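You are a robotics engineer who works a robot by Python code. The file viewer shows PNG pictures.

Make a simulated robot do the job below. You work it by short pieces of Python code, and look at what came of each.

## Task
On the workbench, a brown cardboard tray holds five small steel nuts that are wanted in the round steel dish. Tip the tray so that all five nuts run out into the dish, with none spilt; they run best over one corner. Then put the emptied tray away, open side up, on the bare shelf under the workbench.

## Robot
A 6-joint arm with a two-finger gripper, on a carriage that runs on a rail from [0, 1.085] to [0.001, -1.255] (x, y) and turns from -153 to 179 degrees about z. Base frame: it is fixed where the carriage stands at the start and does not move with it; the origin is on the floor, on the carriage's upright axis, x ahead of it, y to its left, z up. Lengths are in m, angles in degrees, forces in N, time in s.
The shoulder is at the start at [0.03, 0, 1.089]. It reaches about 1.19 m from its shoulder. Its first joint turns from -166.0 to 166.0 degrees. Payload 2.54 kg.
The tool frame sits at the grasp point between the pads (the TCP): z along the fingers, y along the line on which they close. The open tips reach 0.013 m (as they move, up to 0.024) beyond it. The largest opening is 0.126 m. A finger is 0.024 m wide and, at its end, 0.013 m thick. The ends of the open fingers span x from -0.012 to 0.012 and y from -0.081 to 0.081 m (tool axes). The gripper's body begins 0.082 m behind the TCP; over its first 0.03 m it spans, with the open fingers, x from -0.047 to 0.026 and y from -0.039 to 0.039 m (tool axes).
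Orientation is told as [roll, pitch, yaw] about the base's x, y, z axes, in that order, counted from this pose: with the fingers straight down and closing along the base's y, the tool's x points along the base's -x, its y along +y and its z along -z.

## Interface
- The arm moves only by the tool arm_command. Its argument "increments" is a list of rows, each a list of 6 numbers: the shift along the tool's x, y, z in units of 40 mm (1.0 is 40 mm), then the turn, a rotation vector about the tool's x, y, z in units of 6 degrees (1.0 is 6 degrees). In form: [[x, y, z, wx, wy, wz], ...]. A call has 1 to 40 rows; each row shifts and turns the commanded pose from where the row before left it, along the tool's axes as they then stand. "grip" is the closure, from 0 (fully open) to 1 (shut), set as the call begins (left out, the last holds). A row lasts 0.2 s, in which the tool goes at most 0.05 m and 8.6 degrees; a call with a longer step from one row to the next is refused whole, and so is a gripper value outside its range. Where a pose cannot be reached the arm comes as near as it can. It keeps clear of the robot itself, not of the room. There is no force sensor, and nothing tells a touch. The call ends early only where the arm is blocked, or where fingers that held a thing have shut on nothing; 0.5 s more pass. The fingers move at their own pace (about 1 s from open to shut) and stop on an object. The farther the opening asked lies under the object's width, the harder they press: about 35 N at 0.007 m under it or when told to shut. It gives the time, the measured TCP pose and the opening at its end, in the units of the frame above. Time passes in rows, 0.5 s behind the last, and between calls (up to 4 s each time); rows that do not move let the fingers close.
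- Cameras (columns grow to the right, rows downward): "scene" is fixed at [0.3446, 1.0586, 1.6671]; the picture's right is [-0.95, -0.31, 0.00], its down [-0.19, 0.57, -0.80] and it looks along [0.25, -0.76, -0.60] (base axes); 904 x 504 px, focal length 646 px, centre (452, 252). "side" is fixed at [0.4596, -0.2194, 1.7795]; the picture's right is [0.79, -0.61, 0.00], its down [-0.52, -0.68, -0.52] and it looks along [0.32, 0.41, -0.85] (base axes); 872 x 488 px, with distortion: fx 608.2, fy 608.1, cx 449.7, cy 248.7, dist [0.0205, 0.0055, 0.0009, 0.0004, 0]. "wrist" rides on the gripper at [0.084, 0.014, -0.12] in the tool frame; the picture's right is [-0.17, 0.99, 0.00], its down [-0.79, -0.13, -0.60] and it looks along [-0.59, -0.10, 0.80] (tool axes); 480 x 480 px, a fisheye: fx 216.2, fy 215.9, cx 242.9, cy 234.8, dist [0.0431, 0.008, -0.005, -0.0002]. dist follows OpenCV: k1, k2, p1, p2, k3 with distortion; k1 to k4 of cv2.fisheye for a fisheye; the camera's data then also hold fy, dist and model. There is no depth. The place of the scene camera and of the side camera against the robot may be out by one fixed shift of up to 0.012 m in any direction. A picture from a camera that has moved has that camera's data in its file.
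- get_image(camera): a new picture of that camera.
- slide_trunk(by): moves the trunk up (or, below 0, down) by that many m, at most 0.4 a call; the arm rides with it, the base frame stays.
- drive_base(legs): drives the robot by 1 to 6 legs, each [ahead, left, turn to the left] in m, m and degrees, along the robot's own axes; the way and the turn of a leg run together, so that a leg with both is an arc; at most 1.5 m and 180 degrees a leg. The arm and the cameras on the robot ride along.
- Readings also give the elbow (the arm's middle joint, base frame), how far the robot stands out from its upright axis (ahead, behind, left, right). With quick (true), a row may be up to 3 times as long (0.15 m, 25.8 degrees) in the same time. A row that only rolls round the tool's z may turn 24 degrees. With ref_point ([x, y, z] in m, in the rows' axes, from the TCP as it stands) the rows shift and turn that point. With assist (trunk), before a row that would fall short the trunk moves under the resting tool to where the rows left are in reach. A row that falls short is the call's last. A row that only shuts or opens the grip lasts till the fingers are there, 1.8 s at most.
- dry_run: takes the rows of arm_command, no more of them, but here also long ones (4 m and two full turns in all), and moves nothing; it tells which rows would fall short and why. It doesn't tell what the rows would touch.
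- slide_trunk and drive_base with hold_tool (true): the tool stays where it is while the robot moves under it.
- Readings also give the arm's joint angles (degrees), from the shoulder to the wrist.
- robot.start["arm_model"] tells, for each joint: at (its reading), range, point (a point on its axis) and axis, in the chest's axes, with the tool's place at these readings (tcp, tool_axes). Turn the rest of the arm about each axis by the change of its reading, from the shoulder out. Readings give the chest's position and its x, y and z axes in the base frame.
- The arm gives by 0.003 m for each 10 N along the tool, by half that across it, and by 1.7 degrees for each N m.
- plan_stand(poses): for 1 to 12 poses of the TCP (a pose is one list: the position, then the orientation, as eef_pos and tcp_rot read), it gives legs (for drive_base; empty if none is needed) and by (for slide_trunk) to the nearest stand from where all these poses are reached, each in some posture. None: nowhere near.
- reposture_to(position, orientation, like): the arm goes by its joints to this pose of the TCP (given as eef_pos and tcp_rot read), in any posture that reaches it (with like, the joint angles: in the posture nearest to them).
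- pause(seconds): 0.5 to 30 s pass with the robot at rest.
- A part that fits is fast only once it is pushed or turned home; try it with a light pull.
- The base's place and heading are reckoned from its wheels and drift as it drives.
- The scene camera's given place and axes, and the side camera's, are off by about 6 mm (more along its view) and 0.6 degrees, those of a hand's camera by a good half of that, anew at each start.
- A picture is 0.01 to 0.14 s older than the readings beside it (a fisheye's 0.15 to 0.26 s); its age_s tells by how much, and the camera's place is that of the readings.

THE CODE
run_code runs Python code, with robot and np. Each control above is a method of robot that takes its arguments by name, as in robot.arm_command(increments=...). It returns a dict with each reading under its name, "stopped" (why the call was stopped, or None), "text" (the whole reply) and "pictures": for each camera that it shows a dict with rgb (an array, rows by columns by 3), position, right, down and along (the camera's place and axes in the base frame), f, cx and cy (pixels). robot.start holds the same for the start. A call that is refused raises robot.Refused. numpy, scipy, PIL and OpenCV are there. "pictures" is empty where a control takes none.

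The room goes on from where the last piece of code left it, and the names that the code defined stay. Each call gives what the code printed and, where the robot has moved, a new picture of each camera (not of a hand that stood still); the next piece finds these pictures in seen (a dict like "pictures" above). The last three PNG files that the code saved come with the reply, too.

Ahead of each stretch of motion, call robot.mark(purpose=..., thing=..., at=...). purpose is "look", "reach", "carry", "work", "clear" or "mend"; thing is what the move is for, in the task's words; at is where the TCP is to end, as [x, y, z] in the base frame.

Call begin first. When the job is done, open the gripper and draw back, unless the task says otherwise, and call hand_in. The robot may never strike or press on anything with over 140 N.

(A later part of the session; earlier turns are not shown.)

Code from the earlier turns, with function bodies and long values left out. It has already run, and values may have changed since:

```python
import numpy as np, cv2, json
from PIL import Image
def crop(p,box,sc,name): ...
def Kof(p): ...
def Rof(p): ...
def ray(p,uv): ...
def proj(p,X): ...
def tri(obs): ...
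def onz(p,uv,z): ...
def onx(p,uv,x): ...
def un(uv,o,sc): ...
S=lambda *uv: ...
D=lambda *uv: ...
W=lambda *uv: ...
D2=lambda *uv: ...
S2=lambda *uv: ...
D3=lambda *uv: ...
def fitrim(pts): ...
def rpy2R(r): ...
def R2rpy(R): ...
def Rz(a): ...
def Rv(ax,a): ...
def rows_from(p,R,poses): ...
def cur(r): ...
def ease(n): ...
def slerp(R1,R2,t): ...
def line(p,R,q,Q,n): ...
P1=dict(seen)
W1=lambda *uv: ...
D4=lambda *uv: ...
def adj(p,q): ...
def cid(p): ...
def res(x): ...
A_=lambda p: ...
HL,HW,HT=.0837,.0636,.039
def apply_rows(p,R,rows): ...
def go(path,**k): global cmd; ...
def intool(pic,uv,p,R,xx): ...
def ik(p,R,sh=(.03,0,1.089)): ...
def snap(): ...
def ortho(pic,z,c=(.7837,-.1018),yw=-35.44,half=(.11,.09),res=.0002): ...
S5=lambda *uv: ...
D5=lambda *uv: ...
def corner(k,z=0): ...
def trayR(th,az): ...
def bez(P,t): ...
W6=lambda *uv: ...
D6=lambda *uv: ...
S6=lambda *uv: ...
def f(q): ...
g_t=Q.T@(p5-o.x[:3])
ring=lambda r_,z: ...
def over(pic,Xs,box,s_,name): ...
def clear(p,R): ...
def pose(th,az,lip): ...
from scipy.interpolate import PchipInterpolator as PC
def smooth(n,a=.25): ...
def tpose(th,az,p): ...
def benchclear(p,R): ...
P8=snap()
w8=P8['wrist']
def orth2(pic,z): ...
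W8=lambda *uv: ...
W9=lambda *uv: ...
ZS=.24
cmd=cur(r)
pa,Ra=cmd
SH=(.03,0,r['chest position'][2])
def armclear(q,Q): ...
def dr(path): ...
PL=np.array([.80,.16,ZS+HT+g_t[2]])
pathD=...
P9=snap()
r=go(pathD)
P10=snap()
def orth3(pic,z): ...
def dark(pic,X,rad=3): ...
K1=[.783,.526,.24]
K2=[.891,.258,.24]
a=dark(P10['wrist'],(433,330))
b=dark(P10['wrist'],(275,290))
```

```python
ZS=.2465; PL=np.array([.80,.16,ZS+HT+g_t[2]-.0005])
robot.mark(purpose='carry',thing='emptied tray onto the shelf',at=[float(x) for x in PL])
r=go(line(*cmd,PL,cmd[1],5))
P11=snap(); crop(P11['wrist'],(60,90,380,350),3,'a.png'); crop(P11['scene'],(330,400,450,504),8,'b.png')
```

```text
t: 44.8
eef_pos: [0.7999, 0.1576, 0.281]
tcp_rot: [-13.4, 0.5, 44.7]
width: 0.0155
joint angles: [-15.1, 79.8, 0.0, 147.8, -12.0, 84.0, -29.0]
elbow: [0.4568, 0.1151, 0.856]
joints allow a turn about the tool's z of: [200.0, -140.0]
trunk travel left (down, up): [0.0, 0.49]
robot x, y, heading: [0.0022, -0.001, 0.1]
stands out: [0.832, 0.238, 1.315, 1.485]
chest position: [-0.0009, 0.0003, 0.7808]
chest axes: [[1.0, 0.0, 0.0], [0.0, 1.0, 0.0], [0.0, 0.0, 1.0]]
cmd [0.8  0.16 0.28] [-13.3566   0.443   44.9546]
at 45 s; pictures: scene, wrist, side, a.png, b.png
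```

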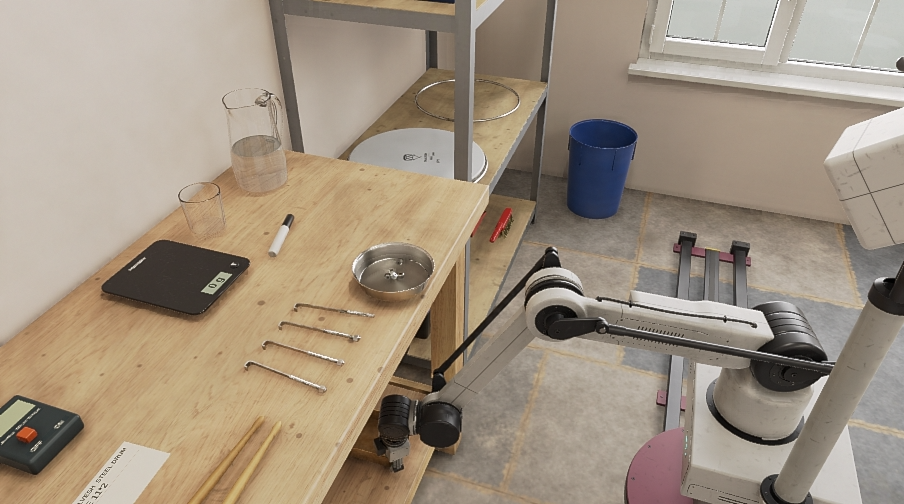

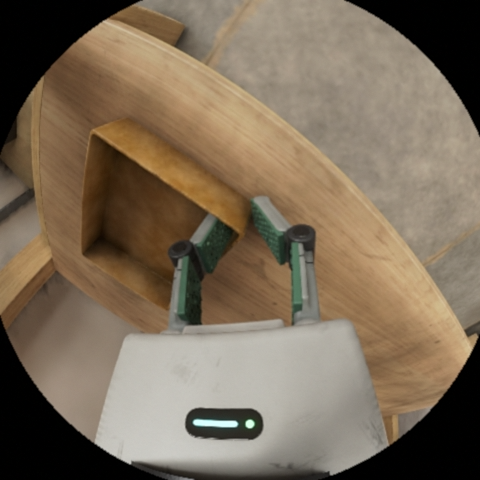

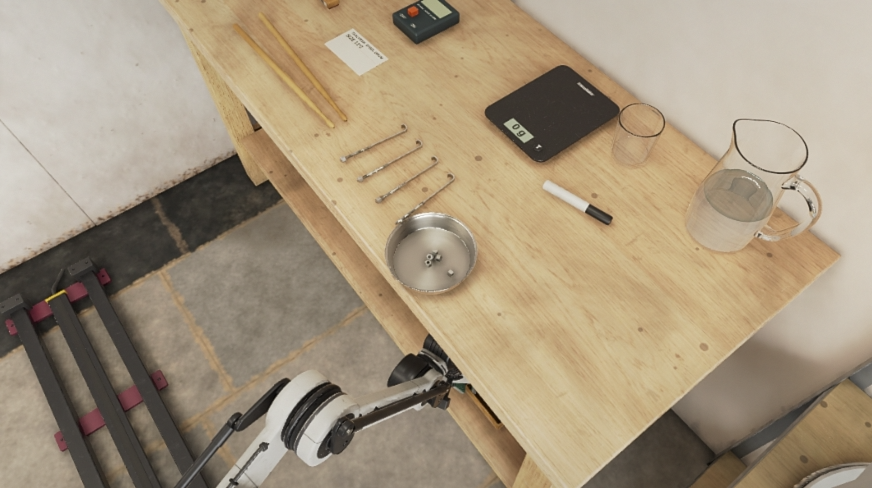

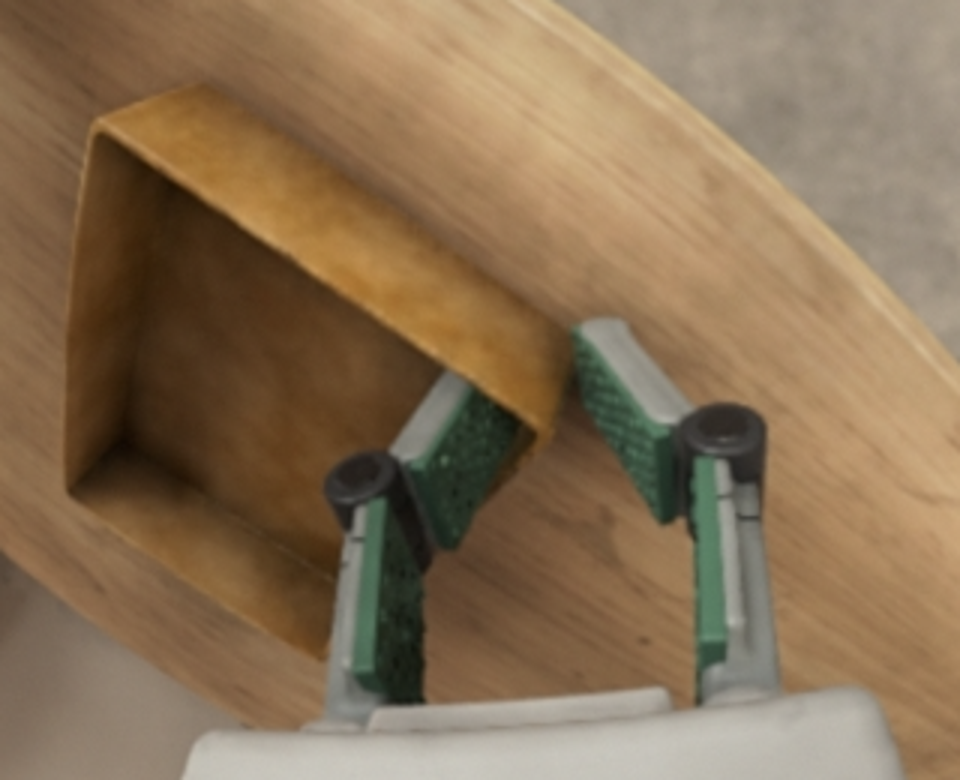

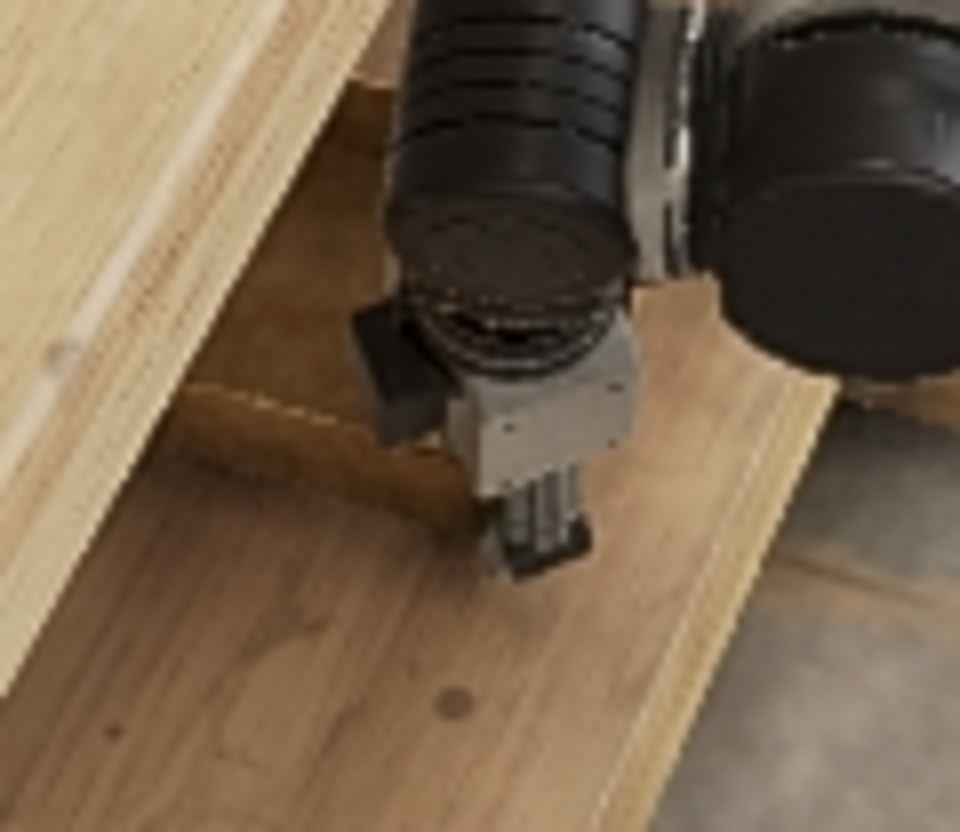

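```python
pa,Ra=cmd; up=pa+np.array([-.004,.004,.046]); out=np.array([.60,.13,.43])
p1_=[(pa,Ra)]*3+line(pa,Ra,up,Ra,4)
p2_=[(bez([up,up+[-.11,-.015,.03],out],t),Ra) for t in ease(10)]
print([armclear(*x) for x in p1_+p2_]); t_=dr(p1_+p2_); print(t_)
robot.mark(purpose='clear',thing='emptied tray on the shelf',at=[float(x) for x in out])
if 'every row' in t_:
    r=go(p1_,grip=.64)
    if not r['stopped'] and r['width']>.035 and r['eef_pos'][2]>.32: r=go(p2_,grip=0)
P12=snap(); crop(P12['wrist'],(0,60,400,400),3,'a.png'); crop(P12['scene'],(330,380,470,504),7,'b.png'); crop(P12['side'],(370,195,500,310),8,'c.png')
```

```text
[np.float64(0.064), np.float64(0.064), np.float64(0.064), np.float64(0.061), np.float64(0.054), np.float64(0.047), np.float64(0.044), np.float64(0.048), np.float64(0.059), np.float64(0.073), np.float64(0.067), np.float64(0.063), np.float64(0.065), np.float64(0.073), np.float64(0.082), np.float64(0.089), np.float64(0.092)]
every row is in reach
t: 47.1
eef_pos: [0.796, 0.162, 0.3258]
tcp_rot: [-13.5, 0.4, 44.7]
width: 0.0439
joint angles: [-15.5, 74.4, 0.0, 146.8, -12.0, 84.0, -28.6]
elbow: [0.4442, 0.111, 0.9025]
joints allow a turn about the tool's z of: [200.0, -140.0]
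trunk travel left (down, up): [0.0, 0.49]
robot x, y, heading: [0.0022, -0.001, 0.1]
stands out: [0.832, 0.238, 1.315, 1.485]
chest position: [-0.0009, 0.0003, 0.7807]
chest axes: [[1.0, 0.0, 0.0], [0.0, 1.0, 0.0], [0.0, 0.0, 1.0]]
cmd [0.796 0.164 0.326] [-13.3566   0.443   44.9546]
t: 49.5
eef_pos: [0.5999, 0.1285, 0.4288]
tcp_rot: [-13.5, 0.4, 44.8]
width: 0.1249
joint angles: [-17.6, 51.7, 0.0, 164.9, -12.2, 84.2, -26.6]
elbow: [0.3628, 0.1067, 1.058]
joints allow a turn about the tool's z of: [190.0, -140.0]
trunk travel left (down, up): [0.0, 0.49]
robot x, y, heading: [0.0022, -0.001, 0.1]
stands out: [0.666, 0.238, 1.315, 1.485]
chest position: [-0.0009, 0.0003, 0.7807]
chest axes: [[1.0, 0.0, -0.0001], [0.0, 1.0, 0.0], [0.0001, 0.0, 1.0]]
cmd [0.6  0.13 0.43] [-13.3566   0.443   44.9546]
at 50 s; pictures: scene, wrist, side, a.png, b.png, c.png
```

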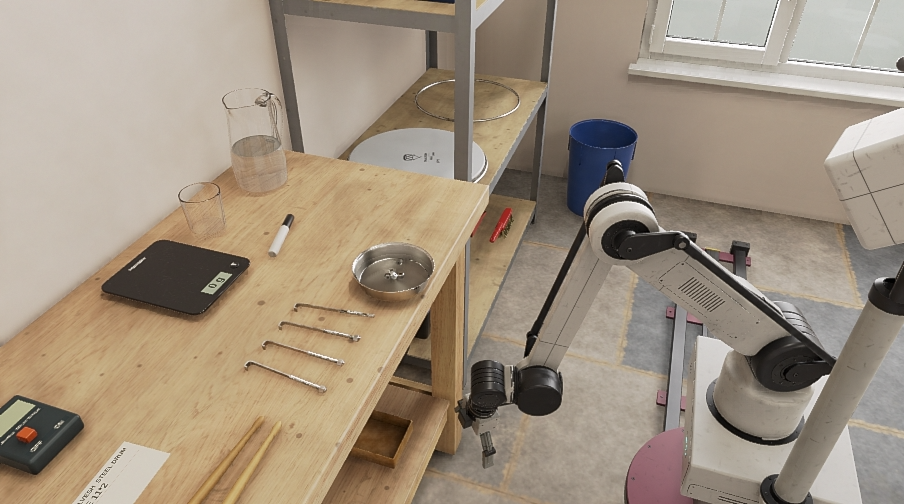

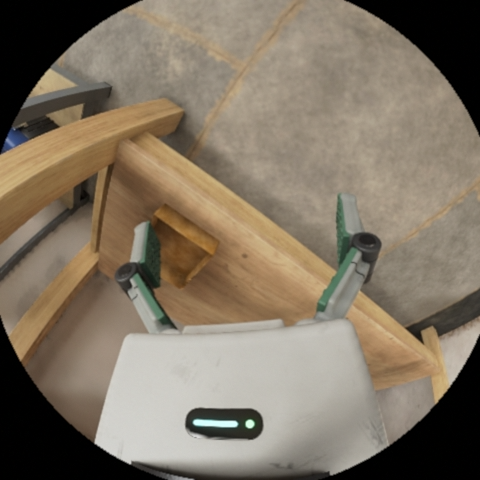

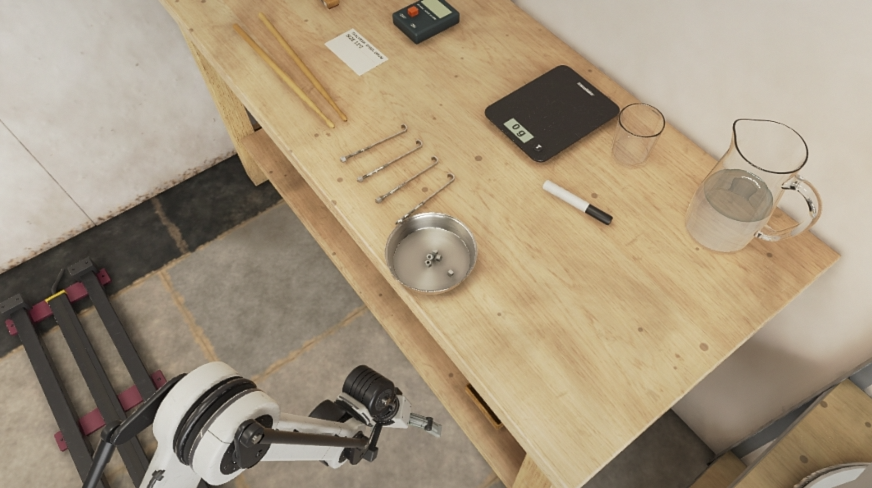

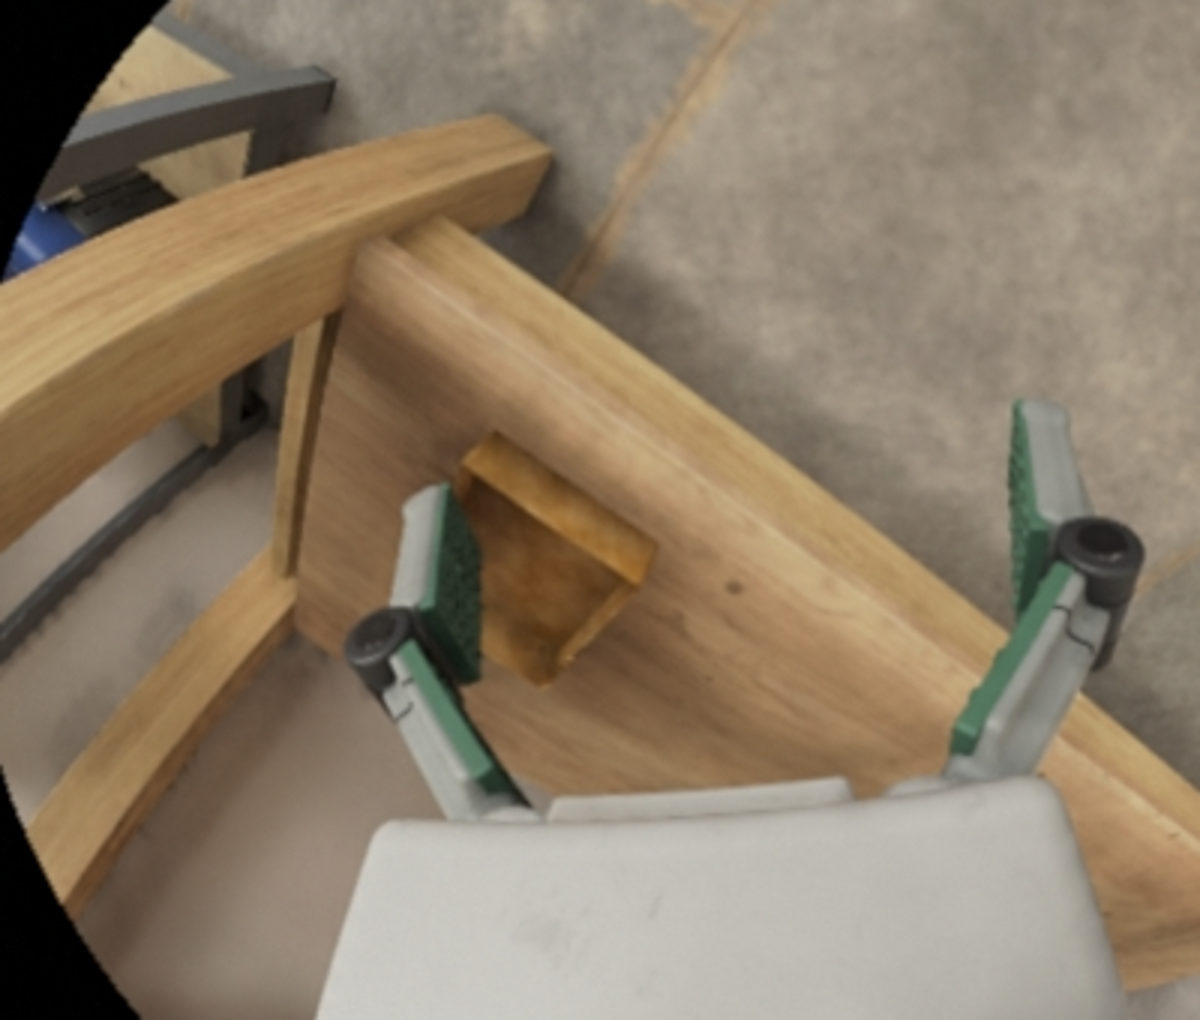

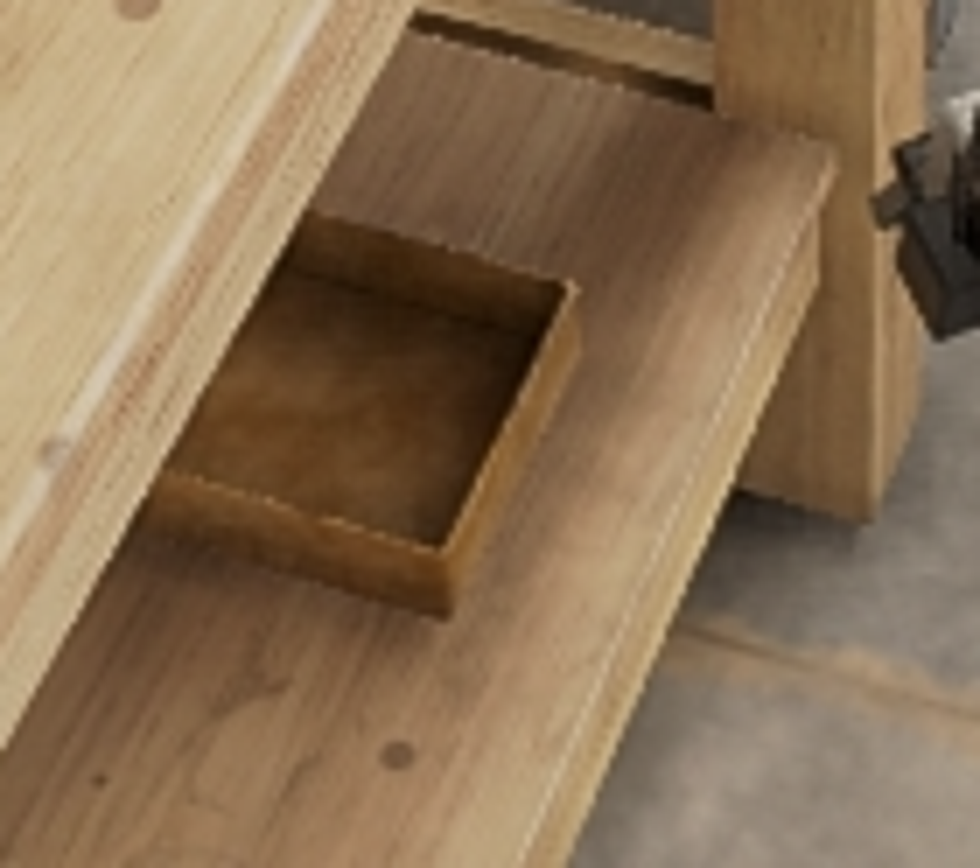

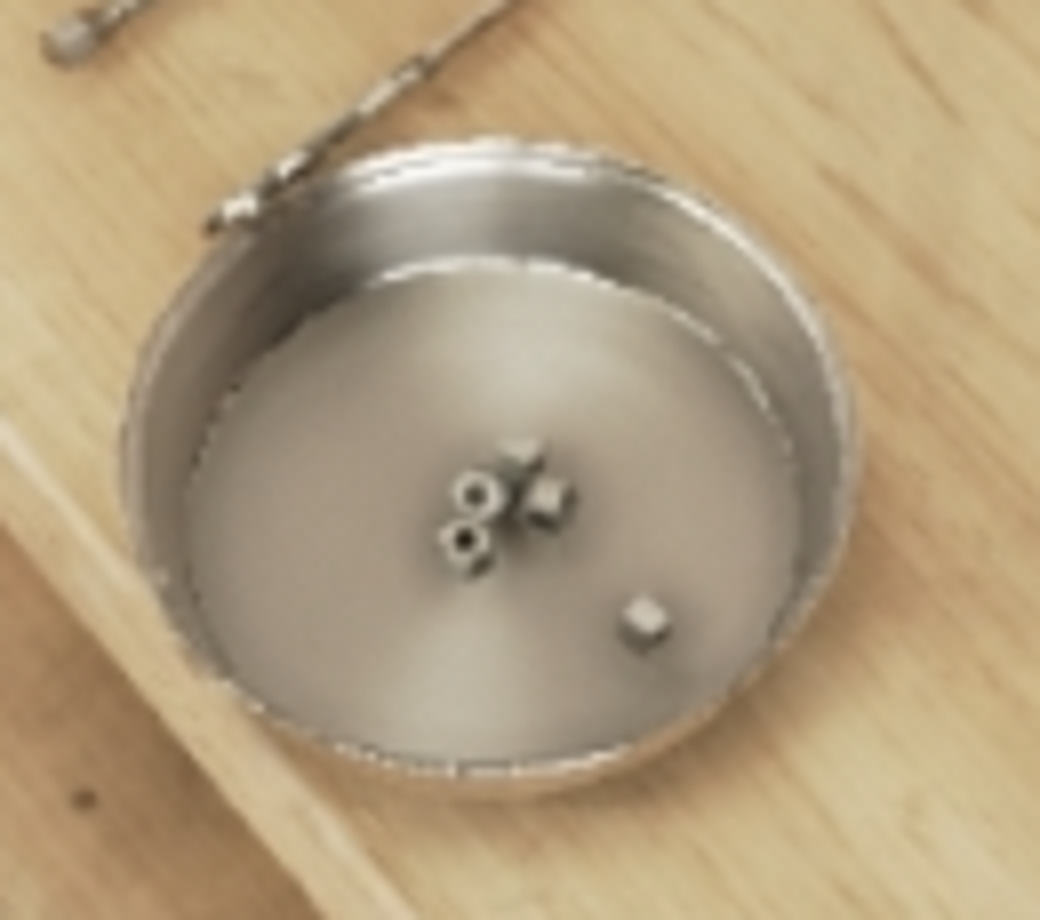

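Request:
hand_in()

```text
Handed in.
```

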